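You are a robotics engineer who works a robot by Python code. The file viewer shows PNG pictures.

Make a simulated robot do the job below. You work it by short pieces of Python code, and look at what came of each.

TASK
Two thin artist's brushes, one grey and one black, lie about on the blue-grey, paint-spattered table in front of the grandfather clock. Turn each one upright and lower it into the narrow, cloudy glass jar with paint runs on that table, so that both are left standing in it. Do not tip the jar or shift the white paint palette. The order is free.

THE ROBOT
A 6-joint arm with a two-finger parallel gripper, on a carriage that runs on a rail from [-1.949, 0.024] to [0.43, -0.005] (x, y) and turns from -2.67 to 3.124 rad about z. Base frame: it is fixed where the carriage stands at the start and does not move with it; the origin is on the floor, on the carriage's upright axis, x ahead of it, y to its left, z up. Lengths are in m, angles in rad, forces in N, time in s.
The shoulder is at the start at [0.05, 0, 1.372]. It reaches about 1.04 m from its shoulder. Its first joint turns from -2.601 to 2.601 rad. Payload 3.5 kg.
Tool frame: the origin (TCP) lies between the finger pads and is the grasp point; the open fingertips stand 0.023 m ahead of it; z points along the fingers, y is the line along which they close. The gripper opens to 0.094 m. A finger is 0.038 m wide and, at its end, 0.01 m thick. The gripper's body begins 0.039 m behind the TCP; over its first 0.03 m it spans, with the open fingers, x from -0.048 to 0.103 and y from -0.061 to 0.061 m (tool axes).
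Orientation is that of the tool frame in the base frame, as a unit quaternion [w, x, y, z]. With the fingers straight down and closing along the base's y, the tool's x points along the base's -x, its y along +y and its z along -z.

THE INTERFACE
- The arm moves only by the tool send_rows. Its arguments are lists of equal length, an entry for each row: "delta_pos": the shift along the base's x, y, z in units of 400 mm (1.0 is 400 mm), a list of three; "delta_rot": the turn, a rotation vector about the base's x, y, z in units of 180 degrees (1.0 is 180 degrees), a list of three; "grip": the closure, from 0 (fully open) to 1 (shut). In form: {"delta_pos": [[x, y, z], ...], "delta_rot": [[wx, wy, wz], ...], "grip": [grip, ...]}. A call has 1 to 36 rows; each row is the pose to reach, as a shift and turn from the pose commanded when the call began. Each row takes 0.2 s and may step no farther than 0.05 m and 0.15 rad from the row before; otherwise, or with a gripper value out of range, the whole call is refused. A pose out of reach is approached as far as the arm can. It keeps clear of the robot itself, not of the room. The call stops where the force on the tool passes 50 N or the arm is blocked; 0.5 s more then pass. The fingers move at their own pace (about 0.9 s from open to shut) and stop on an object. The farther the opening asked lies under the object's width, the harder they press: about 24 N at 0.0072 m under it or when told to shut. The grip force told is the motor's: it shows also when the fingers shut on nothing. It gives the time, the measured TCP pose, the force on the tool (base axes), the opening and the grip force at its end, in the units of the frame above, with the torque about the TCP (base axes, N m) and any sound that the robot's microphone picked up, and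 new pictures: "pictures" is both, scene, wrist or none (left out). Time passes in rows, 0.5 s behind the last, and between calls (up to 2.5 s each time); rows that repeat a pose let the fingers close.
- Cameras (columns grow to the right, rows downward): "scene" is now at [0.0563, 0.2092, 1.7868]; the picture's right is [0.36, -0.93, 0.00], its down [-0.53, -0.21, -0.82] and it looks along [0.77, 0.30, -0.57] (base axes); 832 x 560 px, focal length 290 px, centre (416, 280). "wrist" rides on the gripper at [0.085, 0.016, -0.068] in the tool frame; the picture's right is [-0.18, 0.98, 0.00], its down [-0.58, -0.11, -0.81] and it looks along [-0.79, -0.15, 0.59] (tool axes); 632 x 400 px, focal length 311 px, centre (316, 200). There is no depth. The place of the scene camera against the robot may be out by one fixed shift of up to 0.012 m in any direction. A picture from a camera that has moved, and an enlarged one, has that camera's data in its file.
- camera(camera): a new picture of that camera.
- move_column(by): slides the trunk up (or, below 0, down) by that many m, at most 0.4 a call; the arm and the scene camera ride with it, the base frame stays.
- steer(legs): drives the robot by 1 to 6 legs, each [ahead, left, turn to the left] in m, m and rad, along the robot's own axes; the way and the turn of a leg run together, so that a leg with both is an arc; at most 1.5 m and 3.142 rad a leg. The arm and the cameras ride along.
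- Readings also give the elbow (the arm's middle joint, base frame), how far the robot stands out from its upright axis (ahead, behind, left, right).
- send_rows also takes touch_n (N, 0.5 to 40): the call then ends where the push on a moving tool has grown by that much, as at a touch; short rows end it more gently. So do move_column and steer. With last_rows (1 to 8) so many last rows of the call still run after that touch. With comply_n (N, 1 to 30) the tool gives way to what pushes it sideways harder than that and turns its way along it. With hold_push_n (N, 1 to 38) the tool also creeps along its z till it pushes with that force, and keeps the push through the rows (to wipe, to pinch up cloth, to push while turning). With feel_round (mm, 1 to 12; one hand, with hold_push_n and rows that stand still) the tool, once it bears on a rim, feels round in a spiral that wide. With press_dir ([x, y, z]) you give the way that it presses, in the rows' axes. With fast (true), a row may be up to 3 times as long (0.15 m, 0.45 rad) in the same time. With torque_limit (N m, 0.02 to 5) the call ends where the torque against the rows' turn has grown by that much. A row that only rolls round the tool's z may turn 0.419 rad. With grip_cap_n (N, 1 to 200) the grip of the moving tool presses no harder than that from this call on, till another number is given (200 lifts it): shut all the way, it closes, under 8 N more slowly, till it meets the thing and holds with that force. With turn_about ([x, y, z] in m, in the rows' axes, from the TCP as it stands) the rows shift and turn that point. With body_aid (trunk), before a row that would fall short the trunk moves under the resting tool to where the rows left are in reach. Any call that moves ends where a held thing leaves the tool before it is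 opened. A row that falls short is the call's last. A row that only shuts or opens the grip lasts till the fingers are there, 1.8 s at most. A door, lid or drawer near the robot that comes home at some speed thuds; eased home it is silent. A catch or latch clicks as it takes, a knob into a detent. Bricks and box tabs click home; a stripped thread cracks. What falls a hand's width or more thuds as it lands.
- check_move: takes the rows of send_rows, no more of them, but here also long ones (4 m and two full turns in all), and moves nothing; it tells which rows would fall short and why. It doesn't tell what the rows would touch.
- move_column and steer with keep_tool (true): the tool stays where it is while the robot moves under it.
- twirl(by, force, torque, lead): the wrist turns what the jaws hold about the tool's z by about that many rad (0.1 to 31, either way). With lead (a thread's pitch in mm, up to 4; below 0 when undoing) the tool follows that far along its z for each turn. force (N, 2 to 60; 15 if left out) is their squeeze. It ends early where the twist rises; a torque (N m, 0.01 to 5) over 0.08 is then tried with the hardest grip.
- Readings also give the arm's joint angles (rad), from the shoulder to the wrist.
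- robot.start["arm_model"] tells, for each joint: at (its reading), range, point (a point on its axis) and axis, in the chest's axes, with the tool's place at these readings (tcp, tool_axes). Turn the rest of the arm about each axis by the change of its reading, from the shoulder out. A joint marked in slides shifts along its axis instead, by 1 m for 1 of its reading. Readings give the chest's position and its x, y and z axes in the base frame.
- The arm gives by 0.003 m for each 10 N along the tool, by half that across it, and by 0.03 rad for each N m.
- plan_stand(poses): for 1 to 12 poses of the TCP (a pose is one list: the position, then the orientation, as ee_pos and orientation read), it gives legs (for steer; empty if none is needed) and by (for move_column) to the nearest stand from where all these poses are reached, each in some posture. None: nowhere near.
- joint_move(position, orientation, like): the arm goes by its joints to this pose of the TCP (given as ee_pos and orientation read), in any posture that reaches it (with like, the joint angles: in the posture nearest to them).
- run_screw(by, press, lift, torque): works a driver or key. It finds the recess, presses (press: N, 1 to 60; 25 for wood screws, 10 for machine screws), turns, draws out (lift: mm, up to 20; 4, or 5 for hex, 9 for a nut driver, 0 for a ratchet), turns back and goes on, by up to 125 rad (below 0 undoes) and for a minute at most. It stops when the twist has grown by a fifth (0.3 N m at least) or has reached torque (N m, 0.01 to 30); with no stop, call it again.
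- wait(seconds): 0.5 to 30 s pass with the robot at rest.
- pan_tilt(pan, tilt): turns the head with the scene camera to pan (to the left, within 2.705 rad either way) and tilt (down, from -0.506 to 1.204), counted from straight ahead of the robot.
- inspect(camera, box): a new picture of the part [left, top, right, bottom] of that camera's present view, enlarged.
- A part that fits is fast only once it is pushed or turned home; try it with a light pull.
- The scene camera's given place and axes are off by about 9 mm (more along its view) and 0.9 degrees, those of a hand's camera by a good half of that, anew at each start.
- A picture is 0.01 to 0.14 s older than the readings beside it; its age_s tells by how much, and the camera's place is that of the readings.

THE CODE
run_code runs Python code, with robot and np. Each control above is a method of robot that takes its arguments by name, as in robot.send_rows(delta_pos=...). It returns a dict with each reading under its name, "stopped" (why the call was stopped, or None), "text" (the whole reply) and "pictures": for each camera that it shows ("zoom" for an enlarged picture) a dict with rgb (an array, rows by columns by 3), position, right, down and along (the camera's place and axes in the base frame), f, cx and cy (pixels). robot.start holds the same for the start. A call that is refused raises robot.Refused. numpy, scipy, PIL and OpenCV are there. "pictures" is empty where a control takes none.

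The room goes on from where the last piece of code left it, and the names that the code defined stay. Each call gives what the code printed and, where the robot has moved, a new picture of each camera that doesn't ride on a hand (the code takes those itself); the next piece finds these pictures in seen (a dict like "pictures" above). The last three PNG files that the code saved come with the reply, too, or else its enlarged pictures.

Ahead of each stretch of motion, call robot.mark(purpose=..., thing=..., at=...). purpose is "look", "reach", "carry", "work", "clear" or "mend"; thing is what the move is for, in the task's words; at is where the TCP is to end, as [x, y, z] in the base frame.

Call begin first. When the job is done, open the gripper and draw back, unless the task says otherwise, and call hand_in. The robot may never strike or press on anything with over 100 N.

Request:
begin()

```text
The code runs in /workdir/runs/start0.
t: 0.0
ee_pos: [0.6137, 0.4338, 1.1996]
orientation: [0.0, 0.001, 1.0, 0.0]
ft_force: [0.3, 0.5, -0.2]
ft_torque: [-0.01, -0.02, 0.01]
opening: 0.0941
grip_force: 0.1
joint angles: [-0.656, 0.0, 0.138, 0.175, 0.0, -1.571, 0.656]
elbow: [0.5333, 0.3725, 1.3718]
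trunk travel left (down, up): [-0.897, 0.073]
robot x, y, heading: [-0.0013, -0.0001, -0.003]
stands out: [0.666, 2.161, 0.495, 0.218]
chest position: [-0.0005, -0.001, 1.3723]
chest axes: [[1.0, 0.0, 0.0], [0.0, 1.0, 0.0], [0.0, 0.0, 1.0]]
head pan, tilt: [0.37, 0.606]
at 0 s; pictures: scene
```

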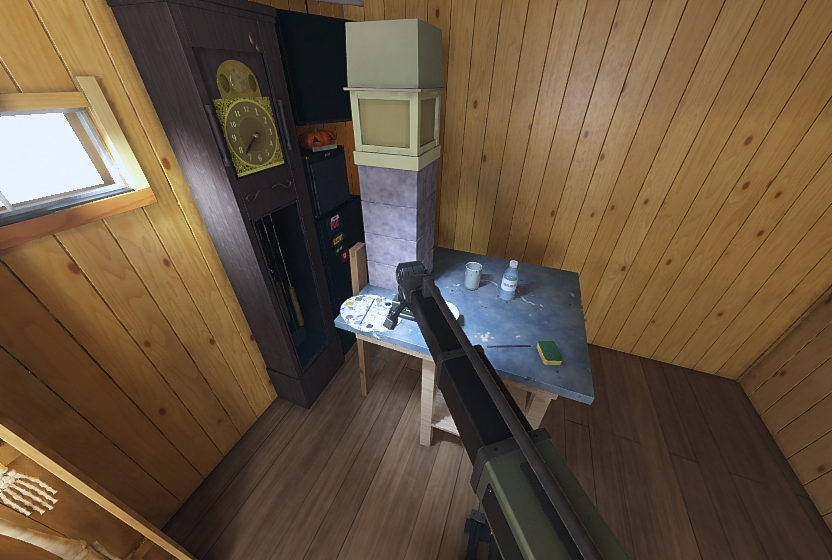

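```python
import numpy as np, json
from PIL import Image
print({k:v for k,v in robot.start.items() if k not in('pictures','text')})
r=robot.inspect(camera='scene',box=[330,230,610,420])
z=r['pictures']['zoom']; print({k:v for k,v in z.items() if k!='rgb'}, z['rgb'].shape)
Image.fromarray(z['rgb']).save('a.png')
r=robot.camera(camera='wrist')
w=r['pictures']['wrist']; print({k:v for k,v in w.items() if k!='rgb'})
Image.fromarray(w['rgb']).save('b.png')
print({k:v for k,v in robot.start['pictures']['scene'].items() if k!='rgb'})
```

```text
{'stopped': None, 't': 0.0, 'ee_pos': [0.6137, 0.4338, 1.1996], 'orientation': [0.0, 0.001, 1.0, 0.0], 'ft_force': [0.3, 0.5, -0.2], 'ft_torque': [-0.01, -0.02, 0.01], 'opening': 0.0941, 'grip_force': 0.1, 'joint angles': [-0.656, 0.0, 0.138, 0.175, 0.0, -1.571, 0.656], 'elbow': [0.5333, 0.3725, 1.3718], 'trunk travel left (down, up)': [-0.897, 0.073], 'robot x, y, heading': [-0.0013, -0.0001, -0.003], 'stands out': [0.666, 2.161, 0.495, 0.218], 'chest position': [-0.0005, -0.001, 1.3723], 'chest axes': [[1.0, 0.0, 0.0], [0.0, 1.0, 0.0], [0.0, 0.0, 1.0]], 'head pan, tilt': [0.37, 0.606], 'arm_model': {'at': [-0.65624, 0.0, 0.13753, 0.17401, 0.0, -1.5708, 0.65624], 'range': [[-2.56563, 2.56563], [0.0, 0.0], [0.0, 0.24435], [0.0, 0.24435], [-2.86234, 2.86234], [-2.00713, 2.00713], [-3.00197, 3.00197]], 'point': [[0.05, 0.0, -0.11], [0.05, 0.0, 0.0], [0.3808, 0.2547, 0.0], [0.5344, 0.3731, 0.0], [0.5344, 0.3731, 0.0], [0.6136, 0.4341, 0.0], [0.6136, 0.4341, -0.065]], 'axis': [[0.0, 0.0, -1.0], [0.0, 0.0, 0.0], [0.7923, 0.6102, 0.0], [0.7923, 0.6102, 0.0], [0.7923, 0.6102, 0.0], [0.6102, -0.7923, 0.0], [0.0, 0.0, -1.0]], 'slides': [False, False, True, True, False, False, False], 'tcp': [0.6136, 0.4341, -0.172], 'tool_axes': [[-1.0, 0.0, 0.0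], [0.0, 1.0, 0.0], [0.0, 0.0, -1.0]]}}
{'position': array([0.0563, 0.2092, 1.7868]), 'right': array([ 0.3613, -0.9325,  0.    ]), 'down': array([-0.5303, -0.2055, -0.8225]), 'along': array([ 0.767 ,  0.2972, -0.5687]), 'f': 855.6, 'cx': 256.8, 'cy': 147.4, 'age_s': 0.089} (560, 832, 3)
{'position': array([0.5285, 0.4489, 1.2687]), 'right': array([ 1.842e-01,  9.829e-01, -3.000e-04]), 'down': array([ 0.5827, -0.109 ,  0.8054]), 'along': array([ 0.7915, -0.1485, -0.5928]), 'f': 310.9, 'cx': 316.0, 'cy': 200.0, 'age_s': 0.092}
{'position': array([0.0563, 0.2092, 1.7868]), 'right': array([ 0.3613, -0.9325,  0.    ]), 'down': array([-0.5303, -0.2055, -0.8225]), 'along': array([ 0.767 ,  0.2972, -0.5687]), 'f': 290.3, 'cx': 416.0, 'cy': 280.0, 'age_s': 0.089}
at 0 s; pictures: a.png, b.png
```

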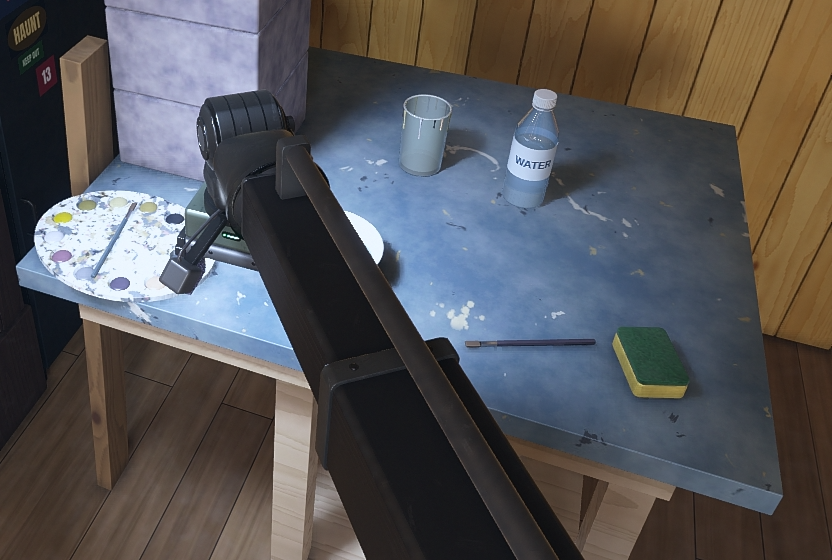

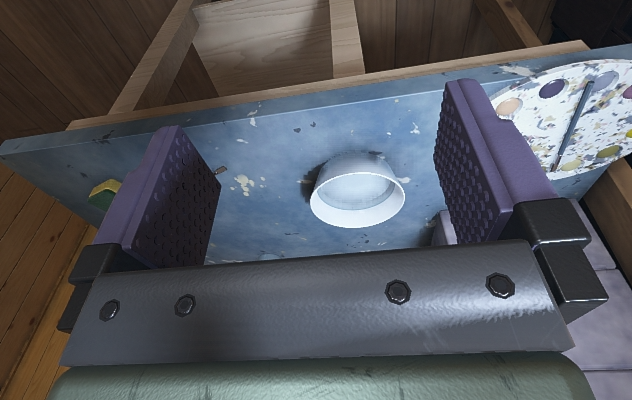

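```python
P={}
def zoom(name,cam,box):
    r=robot.inspect(camera=cam,box=box); z=r['pictures']['zoom']; P[name]=z
    Image.fromarray(z['rgb']).save(name+'.png'); print(name,z['rgb'].shape,z['f'],z['cx'],z['cy']); return z
zoom('s_pal','scene',[330,275,430,342])
zoom('s_jar','scene',[440,245,530,306])
zoom('s_blk','scene',[470,312,570,379])
```

```text
s_pal (560, 832, 3) 2415.3 715.5 42.9
s_jar (560, 832, 3) 2665.0 -217.4 321.3
s_blk (560, 832, 3) 2415.3 -449.3 -265.0
at 0 s; pictures: s_pal.png, s_jar.png, s_blk.png
```

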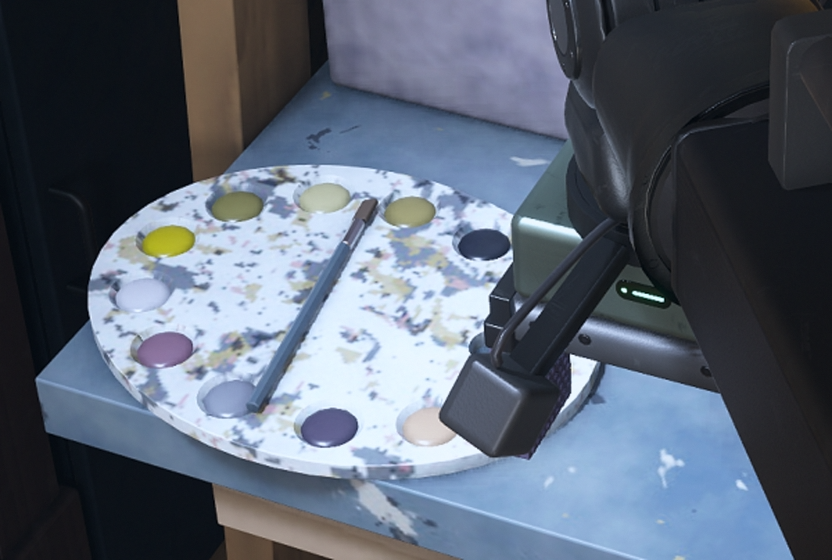

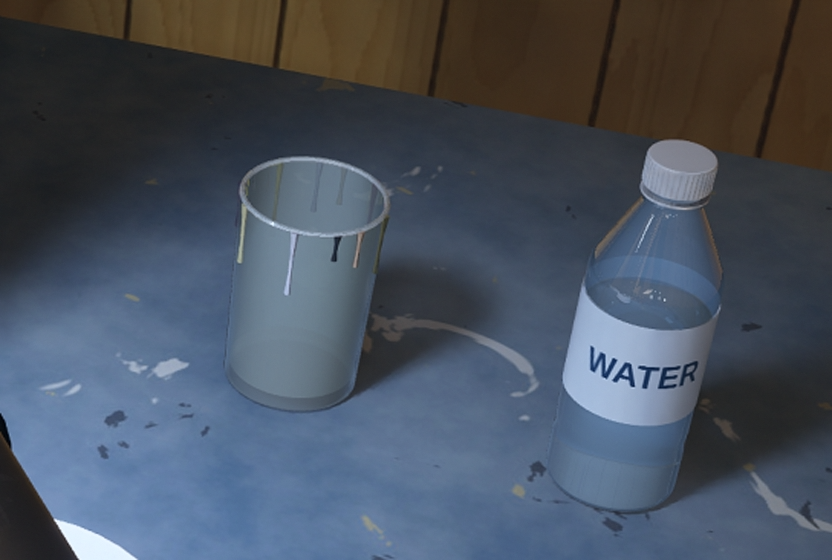

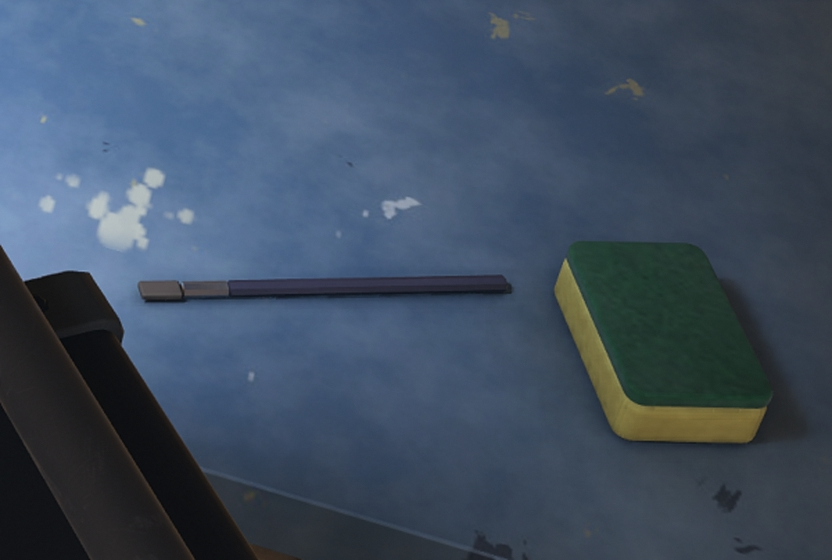

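```python
zoom('w_pal','wrist',[450,40,632,190])
zoom('w_blk','wrist',[180,100,340,210])
zoom('w_left','wrist',[0,100,170,220])
```

```text
w_pal (400, 632, 3) 829.1 -210.7 426.7
w_blk (400, 632, 3) 1130.6 519.6 363.6
w_left (400, 632, 3) 1036.4 1053.3 333.3
at 0 s; pictures: w_pal.png, w_blk.png, w_left.png
```

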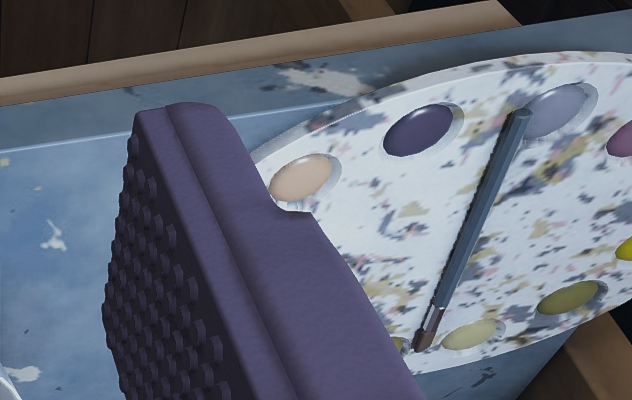

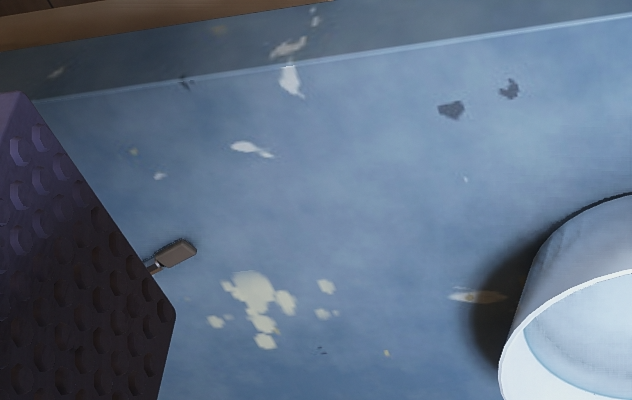

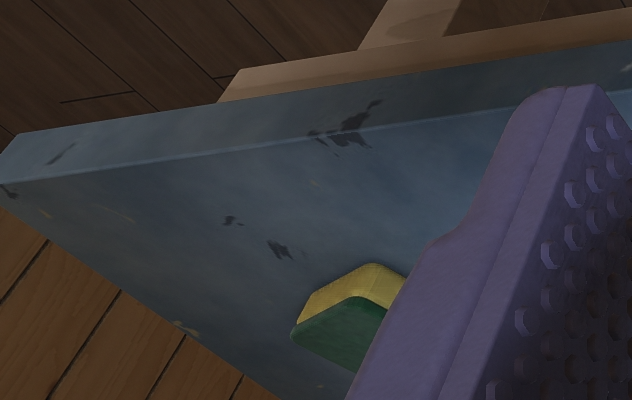

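```python
def ray(c,u,v):
    d=np.array(c['along'])+np.array(c['right'])*(u-c['cx'])/c['f']+np.array(c['down'])*(v-c['cy'])/c['f']
    return np.array(c['position'],float),d/np.linalg.norm(d)
def tri(*obs):
    A=np.zeros((3,3));b=np.zeros(3);R=[]
    for c,u,v in obs:
        o,d=ray(c,u,v);M=np.eye(3)-np.outer(d,d);A+=M;b+=M@o;R.append((o,M))
    p=np.linalg.solve(A,b)
    return p,[round(float(np.linalg.norm(M@(p-o))),4) for o,M in R]
def onz(c,u,v,z):
    o,d=ray(c,u,v);return o+d*(z-o[2])/d[2]
def proj(c,p):
    q=np.array(p)-c['position'];zz=q@c['along'];return np.array([c['cx']+c['f']*(q@c['right'])/zz,c['cy']+c['f']*(q@c['down'])/zz])
np.set_printoptions(precision=4,suppress=True)
pairs=[('gend','s_pal',256,405,'w_pal',521,113),('gtip','s_pal',371,201,'w_pal',417,349),('splat','s_pal',669,467,'w_pal',53,240),('purple','s_pal',329,427,'w_pal',418,129),('olive','s_pal',237,206,'w_pal',568,297),
('a','s_blk',154,178,'w_blk',265,341),('b','s_blk',47,204,'w_blk',326,286),('c','s_blk',186,216,'w_blk',216,321),('d','s_blk',72,181,'w_blk',322,313),('e','s_blk',43,119,'w_blk',387,353),('f','s_blk',251,376,'w_blk',159,176),('btip','s_blk',140,289,'w_blk',193,247),('g','s_blk',727,497,'w_left',279,249)]
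for n,a,u,v,b,u2,v2 in pairs: print(n,*tri((P[a],u,v),(P[b],u2,v2)))
```

```text
gend [0.8555 0.7842 0.8811] [0.0083, 0.0083]
gtip [1.1142 0.8553 0.8207] [0.0014, 0.0014]
splat [0.7796 0.5136 1.0058] [0.0052, 0.0052]
purple [0.871  0.7491 0.8627] [0.0086, 0.0086]
olive [1.0439 0.9129 0.8481] [0.0032, 0.0032]
a [0.9559 0.2397 0.9254] [0.0071, 0.0071]
b [0.9159 0.2853 0.9291] [0.0068, 0.0068]
c [0.9364 0.2212 0.9249] [0.007, 0.007]
d [0.936  0.2768 0.9285] [0.0071, 0.0071]
e [0.9758 0.2985 0.9266] [0.0074, 0.0074]
f [0.9261 0.1767 0.8328] [0.012, 0.012]
btip [0.8788 0.2344 0.9285] [0.0063, 0.0063]
g [ 0.8601 -0.0219  0.9188] [0.0067, 0.0067]
at 0 s; pictures: none, as the robot has not moved
```

```python
zt=0.925
S0=robot.start['pictures']['scene']
for n,c,u,v,z in [('gend','s_pal',256,405,zt+.018),('gtip','s_pal',371,201,zt+.018),('gend_w','w_pal',521,113,zt+.018),('gtip_w','w_pal',417,349,zt+.018),
 ('btip','s_blk',139,290,zt+.004),('bend','s_blk',508,284,zt+.004),('jarbot','s_jar',291,376,zt),('jarL','s_jar',226,370,zt),('jarR','s_jar',356,382,zt),('bottle','s_jar',612,475,zt),('tab corner L','s_pal',37,378,zt),('tower L','s_pal',329,84,zt),('tower','s_pal',565,138,zt),('sponge','s_blk',556,290,zt),('sponge','s_blk',620,440,zt),('sponge','s_blk',750,443,zt)]:
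    print(n,onz(P[c],u,v,z))
for n,u,v in [('tabFR',594,398),('tabBR',579,272),('towerR',433,280),('towerFR',417,296)]: print(n,onz(S0,u,v,zt))
for z in (1.02,1.04,1.06,1.08): print(z,onz(P['s_jar'],315,196,z),onz(P['s_jar'],239,190,z),onz(P['s_jar'],391,203,z))
for z in (1.1,1.12,1.14):print('cap',onz(P['s_jar'],682,156,z))
def chk(dp,dr=None):
    dr=dr or [[0,0,0]]*len(dp)
    r=robot.check_move(delta_pos=[list(np.array(d)/0.4) for d in dp],delta_rot=[list(np.array(d)/np.pi) for d in dr],grip=[0]*len(dp));print(r['text'])
chk([[0,0,-0.1],[0,0,-0.25]])
chk([[0,0,0.05],[0,0,0.1]])
```

```text
gend [0.8108 0.7503 0.943 ]
gtip [0.979  0.7741 0.943 ]
gend_w [0.7946 0.7247 0.943 ]
gtip_w [0.9555 0.7441 0.943 ]
btip [0.8863 0.2351 0.929 ]
bend [0.9527 0.074  0.929 ]
jarbot [1.2705 0.3786 0.925 ]
jarL [1.2631 0.4134 0.925 ]
jarR [1.2779 0.344  0.925 ]
bottle [1.2436 0.2024 0.925 ]
tab corner L [0.8034 0.8789 0.925 ]
tower L [1.0918 0.8643 0.925 ]
tower [1.0938 0.707  0.925 ]
sponge [0.9611 0.0521 0.925 ]
sponge [0.8791 0.0221 0.925 ]
sponge [ 0.898  -0.0314  0.925 ]
tabFR [ 0.794  -0.1326  0.925 ]
tabBR [ 1.6101 -0.1392  0.925 ]
towerR [1.2507 0.5768 0.925 ]
towerFR [1.0935 0.6059 0.925 ]
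1.02 [1.3064 0.3836 1.02  ] [1.2976 0.4235 1.02  ] [1.3142 0.3438 1.02  ]
1.04 [1.2738 0.3791 1.04  ] [1.2652 0.4179 1.04  ] [1.2814 0.3403 1.04  ]
1.06 [1.2412 0.3745 1.06  ] [1.2328 0.4123 1.06  ] [1.2486 0.3368 1.06  ]
1.08 [1.2086 0.37   1.08  ] [1.2005 0.4068 1.08  ] [1.2158 0.3333 1.08  ]
cap [1.2793 0.2029 1.1   ]
cap [1.2437 0.2031 1.12  ]
cap [1.208  0.2033 1.14  ]
would fall short: row 1, 2 (row 1: the arm can't take that pose from this posture; short by 0.099 m and 0.0 rad; the last pose is in reach with the trunk moved by -0.25 m; with body_aid the robot looks for a place from which the rows are in reach)
would fall short: row 1, 2 (row 1: the arm can't take that pose from this posture; short by 0.051 m and 0.0 rad; no clear posture reaches the last pose from here; with body_aid the robot looks for a place from which the rows are in reach)
at 0 s; pictures: scene
```

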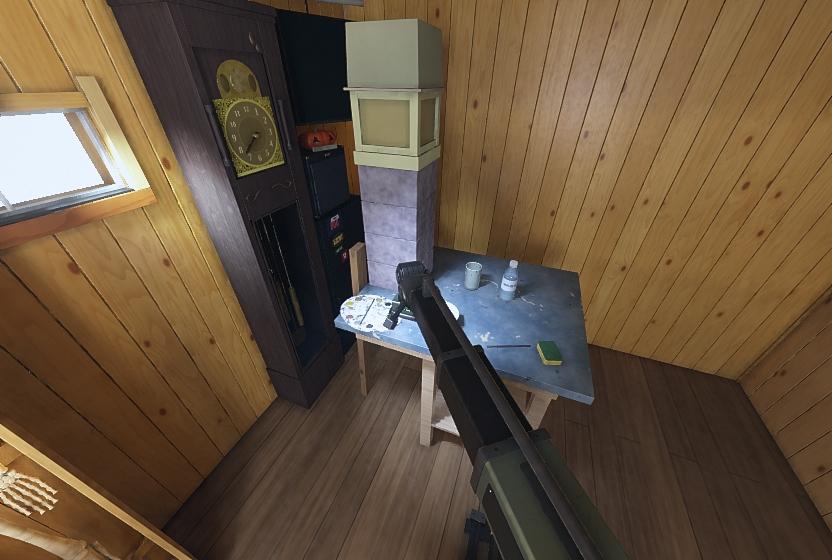

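```python
for dz in (-0.005,-0.01,-0.02,-0.03,-0.04,-0.06,0.02):
    print(dz,end=' ');chk([[0,0,dz]])
chk([[0.1,0,0]])
chk([[0,0,0]],[[0,0.2,0]])
chk([[0,0,0]],[[0,0.5,0]])
import inspect as I
print([m for m in dir(robot) if not m.startswith('_')])
for m in ('send_rows','move_column','steer','joint_move','plan_stand'):
    try: print(m,I.signature(getattr(robot,m)),getattr(robot,m).__doc__)
    except Exception as e: print(e)
```

```text
-0.005 would fall short: row 1 (row 1: the arm can't take that pose from this posture; short by 0.005 m and 0.0 rad; no clear posture reaches the last pose from here; with body_aid the robot looks for a place from which the rows are in reach)
-0.01 would fall short: row 1 (row 1: the arm can't take that pose from this posture; short by 0.01 m and 0.0 rad; no clear posture reaches the last pose from here; with body_aid the robot looks for a place from which the rows are in reach)
-0.02 would fall short: row 1 (row 1: the arm can't take that pose from this posture; short by 0.02 m and 0.0 rad; no clear posture reaches the last pose from here; with body_aid the robot looks for a place from which the rows are in reach)
-0.03 would fall short: row 1 (row 1: the arm can't take that pose from this posture; short by 0.029 m and 0.0 rad; no clear posture reaches the last pose from here; with body_aid the robot looks for a place from which the rows are in reach)
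-0.04 would fall short: row 1 (row 1: the arm can't take that pose from this posture; short by 0.039 m and 0.0 rad; no clear posture reaches the last pose from here; with body_aid the robot looks for a place from which the rows are in reach)
-0.06 would fall short: row 1 (row 1: the arm can't take that pose from this posture; short by 0.059 m and 0.0 rad; no clear posture reaches the last pose from here; with body_aid the robot looks for a place from which the rows are in reach)
0.02 would fall short: row 1 (row 1: the arm can't take that pose from this posture; short by 0.02 m and 0.0 rad; no clear posture reaches the last pose from here; with body_aid the robot looks for a place from which the rows are in reach)
every row is in reach
would fall short: row 1 (row 1: the arm can't take that pose from this posture; short by 0.002 m and 0.052 rad; no clear posture reaches the last pose from here; it does with the tool turned by [0.0, -0.262, 0.0] rad about the base axes; with body_aid the robot looks for a place from which the rows are in reach)
would fall short: row 1 (row 1: the arm can't take that pose from this posture; short by 0.001 m and 0.349 rad; no clear posture reaches the last pose from here; it does with the tool turned by [0.0, -0.524, 0.0] rad about the base axes; with body_aid the robot looks for a place from which the rows are in reach)
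['Refused', 'start']
send_rows (**given) None
move_column (**given) None
steer (**given) None
joint_move (**given) None
plan_stand (**given) None
at 0 s; pictures: scene
```

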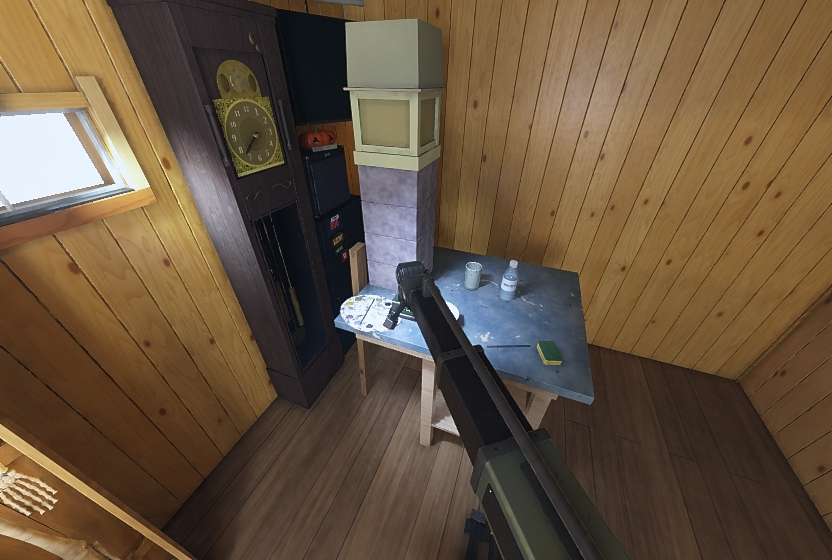

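```python
from scipy.spatial.transform import Rotation as Rot
P['S0']=S0; P['W0']=w
ST={}
def keep(r): return {k:v for k,v in r.items() if k not in('pictures','text')}
for n in P: ST[n]=keep(robot.start)
robot.mark(purpose='reach',thing='black brush',at=[0.905,0.19,0.95])
r=robot.steer(legs=[[0.425,-0.004,0]])
print(r['text']); last=keep(r)
def zoom(name,cam,box,save=True):
    r=robot.inspect(camera=cam,box=box); z=r['pictures']['zoom']; P[name]=z; ST[name]=dict(last)
    if save: Image.fromarray(z['rgb']).save(name+'.png')
    return z
def snap(name,cam,save=True):
    r=robot.camera(camera=cam); z=r['pictures'][cam]; P[name]=z; ST[name]=dict(last)
    if save: Image.fromarray(z['rgb']).save(name+'.png')
    return z
snap('W1','wrist'); snap('S1','scene',False)
```

```text
t: 2.9
ee_pos: [1.0331, 0.4388, 1.2013]
orientation: [0.0, -0.009, 1.0, 0.001]
ft_force: [0.6, 0.1, -0.3]
ft_torque: [0.02, -0.02, -0.02]
opening: 0.0941
grip_force: 0.2
joint angles: [-0.656, 0.0, 0.138, 0.175, 0.0, -1.571, 0.656]
elbow: [0.9565, 0.3764, 1.3728]
trunk travel left (down, up): [-0.897, 0.073]
robot x, y, heading: [0.4228, -0.0054, 0.018]
stands out: [0.666, 2.588, 0.495, 0.218]
chest position: [0.4269, -0.0051, 1.3722]
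chest axes: [[0.9999, 0.0166, -0.0002], [-0.0166, 0.9999, 0.0], [0.0002, 0.0, 1.0]]
head pan, tilt: [0.37, 0.606]
at 3 s; pictures: scene, W1.png
```

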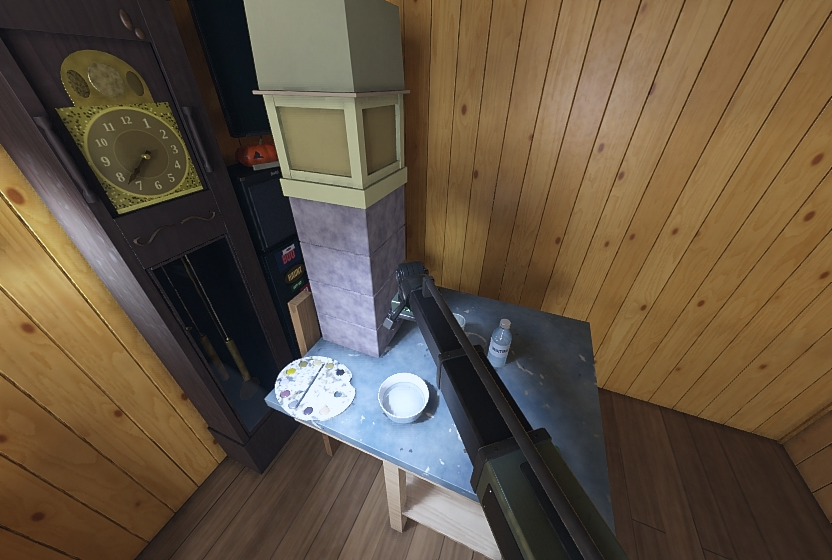

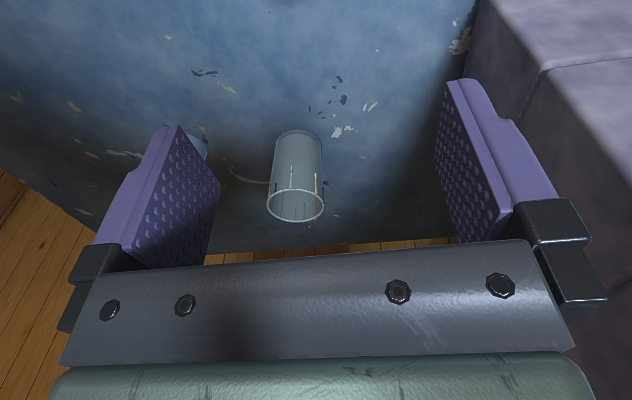

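```python
zoom('w1_jar','wrist',[200,100,400,227])
zoom('s1_pal','scene',[262,345,382,426])
zoom('w1_tab','wrist',[140,20,400,185])
for n in ('W0','W1','S0','S1'): print(n,{k:v for k,v in P[n].items() if k!='rgb'})
```

```text
W0 {'position': array([0.5285, 0.4489, 1.2687]), 'right': array([ 0.1842,  0.9829, -0.0003]), 'down': array([ 0.5827, -0.109 ,  0.8054]), 'along': array([ 0.7915, -0.1485, -0.5928]), 'f': 310.9, 'cx': 316.0, 'cy': 200.0, 'age_s': 0.092}
W1 {'position': array([0.9483, 0.454 , 1.2693]), 'right': array([ 0.1673,  0.9859, -0.0004]), 'down': array([ 0.5832, -0.0987,  0.8063]), 'along': array([ 0.7949, -0.1351, -0.5915]), 'f': 310.9, 'cx': 316.0, 'cy': 200.0, 'age_s': 0.095}
S0 {'position': array([0.0563, 0.2092, 1.7868]), 'right': array([ 0.3613, -0.9325,  0.    ]), 'down': array([-0.5303, -0.2055, -0.8225]), 'along': array([ 0.767 ,  0.2972, -0.5687]), 'f': 290.3, 'cx': 416.0, 'cy': 280.0, 'age_s': 0.089}
S1 {'position': array([0.4796, 0.2051, 1.7867]), 'right': array([ 0.3767, -0.9263, -0.0001]), 'down': array([-0.527 , -0.2142, -0.8224]), 'along': array([ 0.7618,  0.3098, -0.5689]), 'f': 290.3, 'cx': 416.0, 'cy': 280.0, 'age_s': 0.092}
at 3 s; pictures: w1_jar.png, s1_pal.png, w1_tab.png
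```

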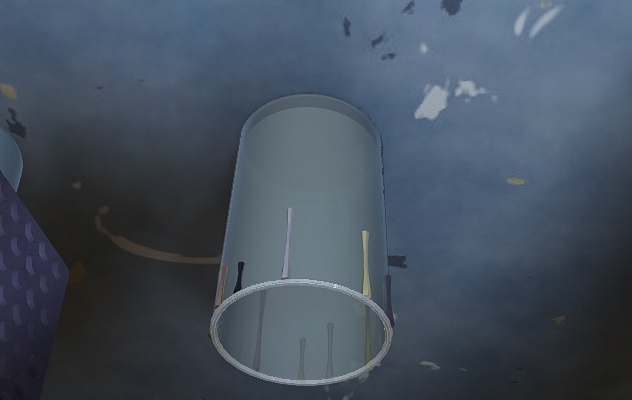

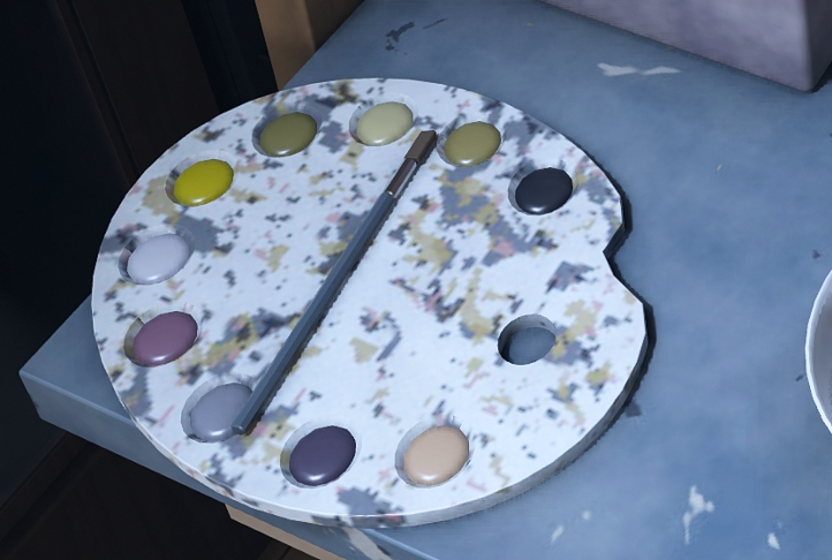

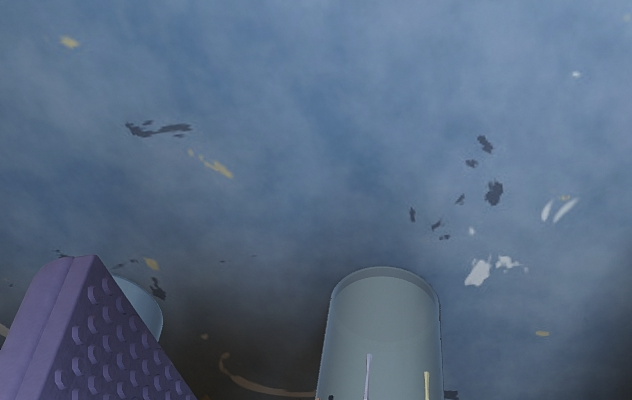

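```python
zoom('s1_front','scene',[330,380,480,481])
zoom('s1_right','scene',[440,295,610,410])
zoom('s1_mid','scene',[360,290,480,371])
```

```text
at 3 s; pictures: s1_front.png, s1_right.png, s1_mid.png
```

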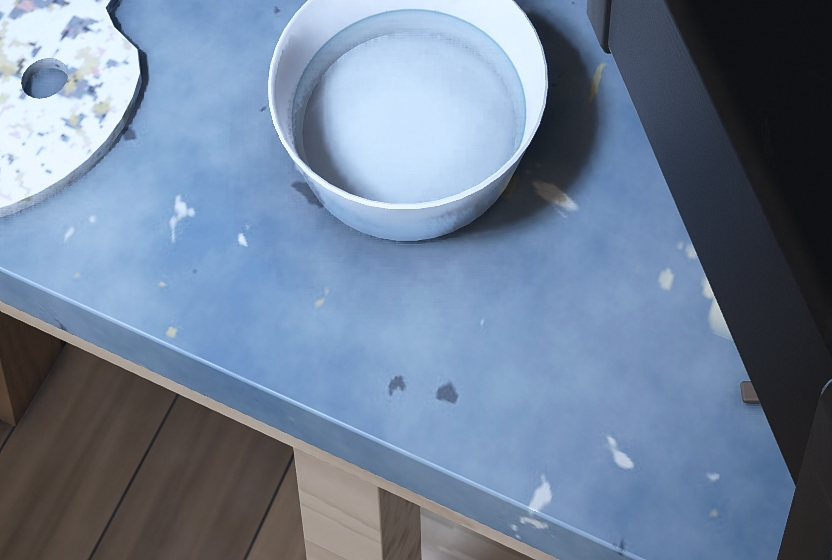

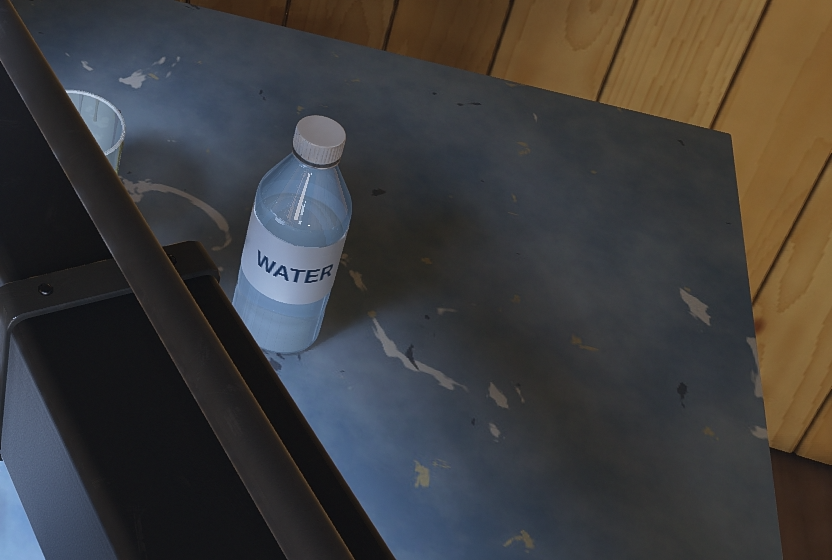

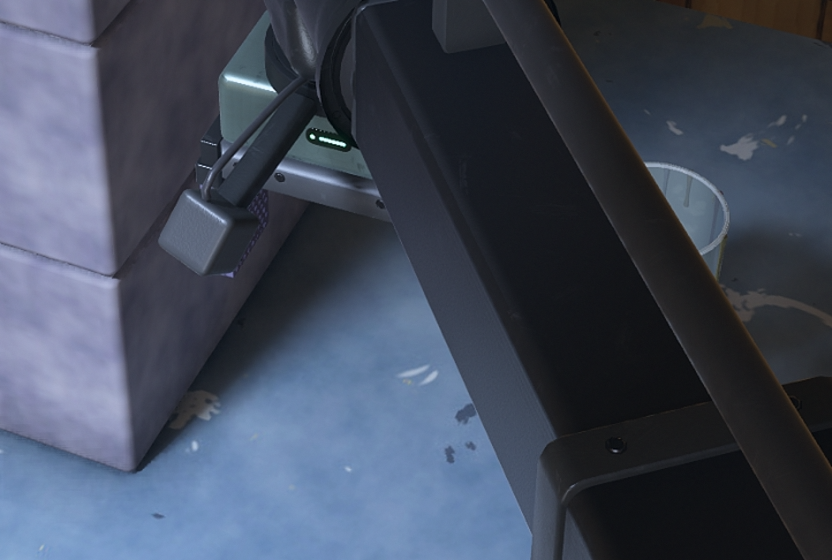

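```python
from scipy.optimize import least_squares
TAB={
'w1':[('s_pal',741,485),('s1_pal',773,540)],
'b':[('s_blk',47,204),('w_blk',326,286),('s1_front',666,279)],
'd':[('s_blk',72,181),('w_blk',322,313)],'a':[('s_blk',154,178),('w_blk',265,341)],'c':[('s_blk',186,216),('w_blk',216,321)],'e':[('s_blk',43,119),('w_blk',387,353)],
'dk1':[('w_blk',452,110),('s1_front',447,392)],'dk2':[('w_blk',510,89),('s1_front',397,384)],'ws':[('w_blk',159,176),('s1_front',713,477)],'ys':[('w_blk',133,151),('s1_front',713,513)],'wt':[('w_blk',465,179),('s1_front',482,322)],
'g':[('s_blk',727,497),('w_left',279,249)],'ye':[('s_pal',679,557),('w_pal',4,162),('s1_front',172,332)],
'j1':[('s_jar',116,418),('w1_tab',494,193),('s1_mid',465,413)],'j2':[('s_jar',102,452),('w1_tab',485,144),('s1_mid',449,455)],'j3':[('s_jar',123,445),('w1_tab',471,163),('s1_mid',470,445)],
'j4':[('s_jar',132,297),('w1_jar',515,181)],'j5':[('s_jar',154,401),('w1_jar',423,48)],'j6':[('s_jar',518,491),('w1_tab',151,264)],'j7':[('s_jar',205,431),('w1_jar',347,27)],
'j8':[('s_jar',412,172),('w1_jar',430,365),('s1_mid',675,127)],'j9':[('w1_tab',576,74),('s1_mid',348,468)],'k1':[('s_jar',751,327),('s1_right',378,192)],'k2':[('s_blk',499,26),('s1_right',422,474)],'k3':[('s_blk',138,21),('w1_tab',69,42)],'cornerL':[('s_pal',37,378),('s1_pal',20,373)]}
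FREE={'lilac':[('s_jar',287,294),('w1_jar',290,208)],'yrun':[('s_jar',240,262),('w1_jar',365,231)],'brun':[('s_jar',334,261),('w1_jar',241,262)],
'purple':[('s_pal',329,427),('w_pal',418,129),('s1_pal',323,455)],'olive':[('s_pal',237,206),('w_pal',568,297),('s1_pal',287,134)],'lgreen':[('s_pal',324,197),('w_pal',469,334),('s1_pal',384,123)],'yellow':[('s_pal',168,241),('s1_pal',203,182)],
'gend':[('s_pal',256,407),('w_pal',521,113),('s1_pal',240,429)],'gtip':[('s_pal',371,201),('w_pal',417,349),('s1_pal',428,133)],'btip':[('s_blk',140,289),('w_blk',193,247),('s1_front',741,392)],'cap':[('s_jar',682,156),('s1_right',320,131)]}
def camkind(n): return 0 if n[0] in 'sS' else 1
def viewkey(n): return (camkind(n),)+tuple(np.round(P[n]['position'],4))+tuple(np.round(P[n]['along'],3))
def corr(c,x):
    R=np.array([c['right'],c['down'],c['along']]).T
    R2=R@Rot.from_rotvec(x[3:6]).as_matrix()
    return dict(position=np.array(c['position'])+R@x[:3],right=R2[:,0],down=R2[:,1],along=R2[:,2],f=c['f'],cx=c['cx'],cy=c['cy'])
CAL={}
def C(n):
    x=CAL['cam'][camkind(n)]+CAL['views'].get(viewkey(n),0)
    return corr(P[n],x)
def bundle(extra=None,verbose=True):
    names=sorted({o[0] for D in (TAB,FREE) for v in D.values() for o in v})
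    vks=sorted({viewkey(n) for n in names}); vi={n:vks.index(viewkey(n)) for n in names}
    x0=[0]*12+[0.925]+[0]*(6*len(vks))
    n0=len(x0)
    for k,v in TAB.items(): x0+=list(onz(P[v[0][0]],v[0][1],v[0][2],0.925)[:2])
    for k,v in FREE.items(): x0+=list(tri(*[(P[a],b,c) for a,b,c in v])[0])
    pri=np.array([.007,.007,.011,.011,.011,.011,.003,.003,.004,.006,.006,.006]); pv=np.array([.0006]*3+[.0012]*3)
    def un(x):
        pts={};i=n0
        for k in TAB: pts[k]=np.array([x[i],x[i+1],x[12]]);i+=2
        for k in FREE: pts[k]=x[i:i+3];i+=3
        return pts
    def f(x,lab=False):
        cs={n:corr(P[n],x[6*camkind(n):6*camkind(n)+6]+x[13+6*vi[n]:19+6*vi[n]]) for n in names}
        pts=un(x);res=[];L=[]
        for D,s in ((TAB,1.2),(FREE,2.0)):
            for k,v in D.items():
                for n,u,vv in v:
                    e=(proj(cs[n],pts[k])-[u,vv]);res+=list(e/s);L.append((k,n,e))
        if lab:return L
        res+=list(x[:12]/pri)+list((x[13:n0].reshape(-1,6)/pv).ravel())
        if extra: res+=list(extra(x,pts))
        return np.array(res)
    s=least_squares(f,np.array(x0,float),loss='soft_l1',f_scale=2,x_scale=0.01)
    x=s.x;cov=np.linalg.inv(s.jac.T@s.jac);sd=np.sqrt(np.diag(cov))
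    CAL.update(cam=[x[:6],x[6:12]],views={k:x[13+6*i:19+6*i] for i,k in enumerate(vks)},zt=x[12],pts=un(x),sd=un(sd))
    if verbose:
        print('scene',x[:6],sd[:6]);print('wrist',x[6:12],sd[6:12]);print('zt',x[12],sd[12])
        for k,n,e in f(x,True):
            if np.linalg.norm(e)>2.5: print('  res',k,n,e)
        for k in FREE: print(k,CAL['pts'][k],CAL['sd'][k])
bundle()
```

```text
scene [-0.0008  0.0119 -0.0122  0.0025  0.0107 -0.0021] [0.0038 0.0042 0.0041 0.0026 0.0026 0.0027]
wrist [ 0.0007  0.0017  0.0012 -0.0043 -0.0021  0.0016] [0.0029 0.003  0.0038 0.0032 0.0027 0.0025]
zt 0.8998862030325419 0.0037259611587822034
  res j8 s_jar [-106.5167    3.567 ]
  res gtip w_pal [ 2.9639 -0.7547]
lilac [1.2598 0.3667 0.9791] [0.0051 0.0034 0.0045]
yrun [1.2779 0.3969 0.9814] [0.0056 0.0034 0.0048]
brun [1.2646 0.345  1.0028] [0.005  0.0034 0.0043]
purple [0.8322 0.7113 0.9058] [0.0042 0.0036 0.0046]
olive [0.9746 0.8478 0.908 ] [0.0047 0.0041 0.0048]
lgreen [1.0008 0.8048 0.9074] [0.0048 0.004  0.0049]
yellow [0.9333 0.8687 0.907 ] [0.0048 0.0044 0.0053]
gend [0.8244 0.7498 0.9144] [0.0042 0.0037 0.0046]
gtip [0.9991 0.772  0.9156] [0.0048 0.0039 0.0049]
btip [0.9011 0.2181 0.9029] [0.0041 0.0032 0.0042]
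cap [1.2679 0.1836 1.102 ] [0.0087 0.0035 0.0062]
at 3 s; pictures: none, as the robot has not moved
```

```python
TAB['j8']=TAB['j8'][1:]
bundle()
zt=CAL['zt']
def fitcirc(obs,x0,zfix=None):
    def f(x):
        z=x[2] if zfix is None else zfix
        return [np.linalg.norm(onz(C(n),u,v,z)[:2]-x[:2])-x[3] for n,u,v in obs]+[1e-6*x[2]]
    s=least_squares(f,x0);return s.x,np.abs(s.fun).max()
RIM=[('s_jar',239,190),('s_jar',391,203),('s_jar',310,156),('s_jar',320,237),('w1_jar',210,329),('w1_jar',394,334),('w1_jar',302,279),('w1_jar',302,385),('s1_mid',730,212),('s1_mid',660,163),('s1_mid',705,253)]
print('rim',fitcirc(RIM,[1.3,.37,1.02,.04]))
BOT=[('s_jar',226,370),('s_jar',356,382),('s_jar',295,412),('w1_jar',310,93),('w1_jar',239,140),('w1_jar',382,145)]
print('bot',fitcirc(BOT,[1.3,.37,zt,.04],zt))
print('bend',onz(C('s_blk'),508,284,zt+.005),'bferr',onz(C('s_blk'),229,289,zt+.005),'btip',onz(C('s_blk'),139,291,zt+.005))
print('width',np.linalg.norm(onz(C('s_blk'),480,275,zt+.005)-np.array(P['s_blk']['position']))*18/2415)
print('gferr',onz(C('s1_pal'),391,195,0.9145))
print('tower',onz(C('s1_mid'),133,472,zt),onz(C('s1_mid'),308,205,zt),onz(C('s_pal'),329,84,zt))
for z in (0.95,0.96,0.97): print('bowl',z,fitcirc([('s1_front',269,80),('s1_front',548,75),('s1_front',410,209),('s1_front',305,2),('s1_front',520,2)],[1,.45,z,.08],z))
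print('bowl foot',onz(C('s1_front'),405,241,zt))
print('sponge',onz(C('s_blk'),556,290,zt),onz(C('s_blk'),620,440,zt))
print('palette edge',onz(C('s1_pal'),430,528,zt),onz(C('s1_pal'),430,515,zt+0.01))
```

```text
scene [-0.0016  0.0135 -0.0115  0.0033  0.0107 -0.0031] [0.0038 0.0043 0.0041 0.0026 0.0026 0.0026]
wrist [ 0.0006  0.0019  0.0012 -0.003  -0.0014  0.0006] [0.0029 0.0031 0.0038 0.0031 0.0027 0.0024]
zt 0.9001956831986356 0.0037507117366211568
  res gtip w_pal [ 2.9208 -0.5731]
lilac [1.2592 0.3671 0.9791] [0.0051 0.0034 0.0045]
yrun [1.2771 0.3973 0.9816] [0.0056 0.0034 0.0049]
brun [1.264  0.3454 1.0027] [0.005  0.0034 0.0044]
purple [0.8312 0.7108 0.9061] [0.0042 0.0036 0.0046]
olive [0.9732 0.8471 0.9084] [0.0047 0.0041 0.0048]
lgreen [0.9994 0.8042 0.9078] [0.0048 0.004  0.0049]
yellow [0.9319 0.8678 0.9075] [0.0048 0.0044 0.0053]
gend [0.8234 0.7491 0.9148] [0.0042 0.0037 0.0046]
gtip [0.9978 0.7715 0.916 ] [0.0048 0.0039 0.0049]
btip [0.9004 0.2185 0.9033] [0.0041 0.0032 0.0042]
cap [1.2656 0.1843 1.1031] [0.0087 0.0035 0.0062]
rim (array([1.2988, 0.365 , 1.0197, 0.0411]), np.float64(0.0009246492375967683))
bot (array([ 1.2997,  0.3644, -0.    ,  0.0369]), np.float64(0.000590726204829195))
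bend [0.9669 0.0521 0.9052] bferr [0.9146 0.1779 0.9052] btip [0.8975 0.2183 0.9052]
width 0.00951400735568137
gferr [0.9581 0.7666 0.9145]
tower [1.111  0.6035 0.9002] [1.3488 0.6012 0.9002] [1.1111 0.8618 0.9002]
bowl 0.95 (array([0.9765, 0.4397, 0.    , 0.0816]), np.float64(0.0008747707042617153))
bowl 0.96 (array([0.9703, 0.4368, 0.    , 0.0806]), np.float64(0.000864258928009648))
bowl 0.97 (array([0.9642, 0.4339, 0.    , 0.0796]), np.float64(0.0008537469362826788))
bowl foot [0.9095 0.4138 0.9002]
sponge [0.9766 0.0292 0.9002] [ 0.8915 -0.0011  0.9002]
palette edge [0.8231 0.6459 0.9002] [0.824  0.6445 0.9102]
at 3 s; pictures: none, as the robot has not moved
```

```python
AM=robot.start['arm_model']
def fk_c(q):
    p=np.array(AM['tcp'],float);R=np.array(AM['tool_axes'],float).T
    for i in range(6,-1,-1):
        ax=np.array(AM['axis'][i],float)
        if not ax.any(): continue
        ax/=np.linalg.norm(ax);d=q[i]-AM['at'][i]
        if AM['slides'][i]: p=p+ax*d
        else:
            M=Rot.from_rotvec(ax*d).as_matrix();o=np.array(AM['point'][i]);p=o+M@(p-o);R=M@R
    return p,R
def chest(s=None):
    s=s or last;a=s['chest axes'][0];h=np.arctan2(a[1],a[0])
    return np.array(s['chest position']),Rot.from_rotvec([0,0,h]).as_matrix()
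def fk(q,ch=None):
    c,M=ch or chest();p,R=fk_c(q);return c+M@p,M@R
def Rq(o): return Rot.from_quat([o[1],o[2],o[3],o[0]]).as_matrix()
def mkq(v): return np.array([v[0],0,v[1]/2,v[1]/2,v[2],v[3],v[4]])
def red(q): return np.array([q[0],q[2]+q[3],q[4],q[5],q[6]])
def ik(p,R,seed,ch=None):
    def f(v):
        pp,RR=fk(mkq(v),ch);return np.r_[(pp-p)[:2],Rot.from_matrix(RR@R.T).as_rotvec()*0.3]
    s=least_squares(f,seed,xtol=1e-12,ftol=1e-12);assert np.abs(s.fun).max()<1e-5
    return s.x,p[2]-fk(mkq(s.x),ch)[0][2]
def Rdown(xd):
    x=np.array([xd[0],xd[1],0.]);x/=np.linalg.norm(x);z=np.array([0,0,-1.]);return np.c_[x,np.cross(z,x),z]
vcmd=red(AM['at']); gcmd=0.0
def rows_from(vs,gs):
    p0,R0=fk(mkq(vcmd));dp=[];dr=[]
    for v in vs:
        p,R=fk(mkq(v));dp.append(((p-p0)/0.4).tolist());dr.append((Rot.from_matrix(R@R0.T).as_rotvec()/np.pi).tolist())
    return dict(delta_pos=dp,delta_rot=dr,grip=[float(g) for g in gs])
def steps(vs):
    Ps=[fk(mkq(v)) for v in [vcmd]+list(vs)]
    return max(np.linalg.norm(a[0]-b[0]) for a,b in zip(Ps,Ps[1:])),max(Rot.from_matrix(a[1]@b[1].T).magnitude() for a,b in zip(Ps,Ps[1:]))
def ease(n): 
    t=np.arange(1,n+1)/n;return 0.4*t+0.6*(3*t*t-2*t**3)
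def line(p1,R1,n):
    p0,R0=fk(mkq(vcmd));w=Rot.from_matrix(R1@R0.T).as_rotvec();vs=[];v=vcmd
    for s in ease(n):
        v,_=ik(p0+(np.array(p1)-p0)*s,Rot.from_rotvec(w*s).as_matrix()@R0,v);vs.append(v)
    return vs
def show(r):
    global last
    last=keep(r)
    print({k:last[k] for k in last if k in('stopped','t','ee_pos','orientation','ft_force','opening','grip_force','joint angles','chest position')})
    known=('t:','ee_pos','orientation','ft_','opening','grip_force','joint angles','elbow','trunk travel','robot x','stands out','chest','head pan')
    for l in r['text'].split('\n'):
        if not l.startswith(known): print('  >',l)
def go(vs,gs,**kw):
    global vcmd,gcmd
    r=robot.send_rows(**rows_from(vs,gs),**kw);show(r);vcmd=np.array(vs[-1]);gcmd=gs[-1]
    print('  joint err',red(last['joint angles'])-vcmd,' fk err',np.array(last['ee_pos'])-fk(mkq(vcmd))[0]);return r
print(fk(mkq(vcmd)))
bend=onz(C('s_blk'),508,284,zt+.005);btip=onz(C('s_blk'),139,291,zt+.005)
bd=(btip-bend)/np.linalg.norm(btip-bend);bg=bend+bd*0.125;print(bg,bd)
vs=line([bg[0],bg[1],1.2],Rdown(bd),12);print(vs[-1],steps(vs))
gs=list(0.58*ease(12))
print(robot.check_move(**rows_from(vs,gs))['text'])
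```

```text
(array([1.0332, 0.4391, 1.2002]), array([[-0.9999, -0.0166,  0.    ],
       [-0.0166,  0.9999,  0.    ],
       [ 0.    ,  0.    , -1.    ]]))
[0.9188 0.1674 0.9052] [-0.3853  0.9228 -0.    ]
[-0.3539  0.0742 -0.     -1.5708  1.5458] (np.float64(0.031733869632712186), 0.12829417451046707)
every row is in reach
at 3 s; pictures: scene
```

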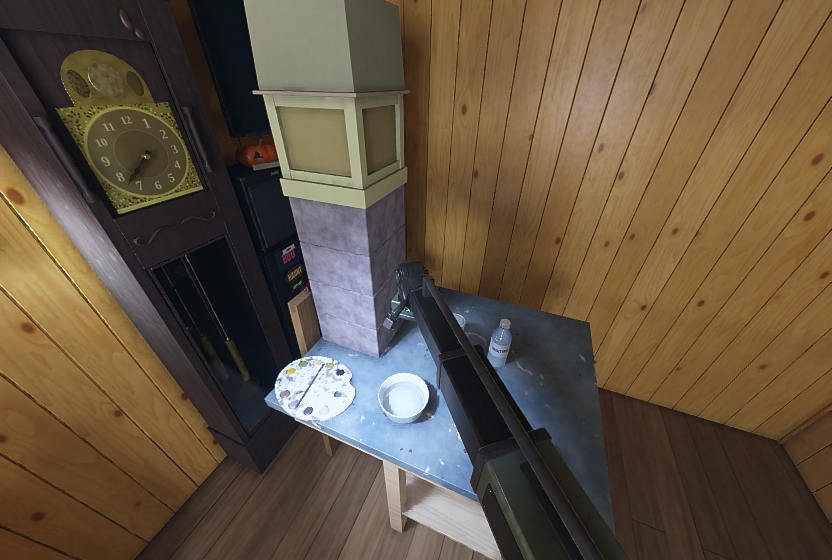

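```python
robot.mark(purpose='reach',thing='black brush',at=[float(bg[0]),float(bg[1]),0.925])
go(vs,gs)
snap('W2','wrist',False); zoom('w2_top','wrist',[180,0,480,190],False)
show(robot.move_column(by=-0.2))
snap('W3','wrist'); zoom('w3_blk','wrist',[160,30,460,220])
Image.fromarray(P['W2']['rgb']).save('W2.png')
```

```text
{'stopped': None, 't': 5.8, 'ee_pos': [0.9199, 0.1675, 1.2], 'orientation': [0.001, 0.556, 0.831, 0.003], 'ft_force': [0.2, 0.0, 0.6], 'opening': 0.039, 'grip_force': 0.0, 'joint angles': [-0.354, 0.0, 0.019, 0.054, 0.002, -1.566, 1.548], 'chest position': [0.4271, -0.0052, 1.3722]}
  > joints allow a turn about the tool's z of: [1.396, -4.538]
  joint err [-0.0001 -0.0012  0.002   0.0048  0.0022]  fk err [ 0.0009  0.0002 -0.0002]
{'stopped': None, 't': 8.6, 'ee_pos': [0.919, 0.1672, 0.9995], 'orientation': [0.001, 0.555, 0.832, 0.002], 'ft_force': [-0.6, -0.8, 0.4], 'opening': 0.039, 'grip_force': 0.0, 'joint angles': [-0.354, 0.0, 0.019, 0.054, 0.0, -1.567, 1.548], 'chest position': [0.4274, -0.0056, 1.1732]}
at 9 s; pictures: scene, W3.png, w3_blk.png, W2.png
```

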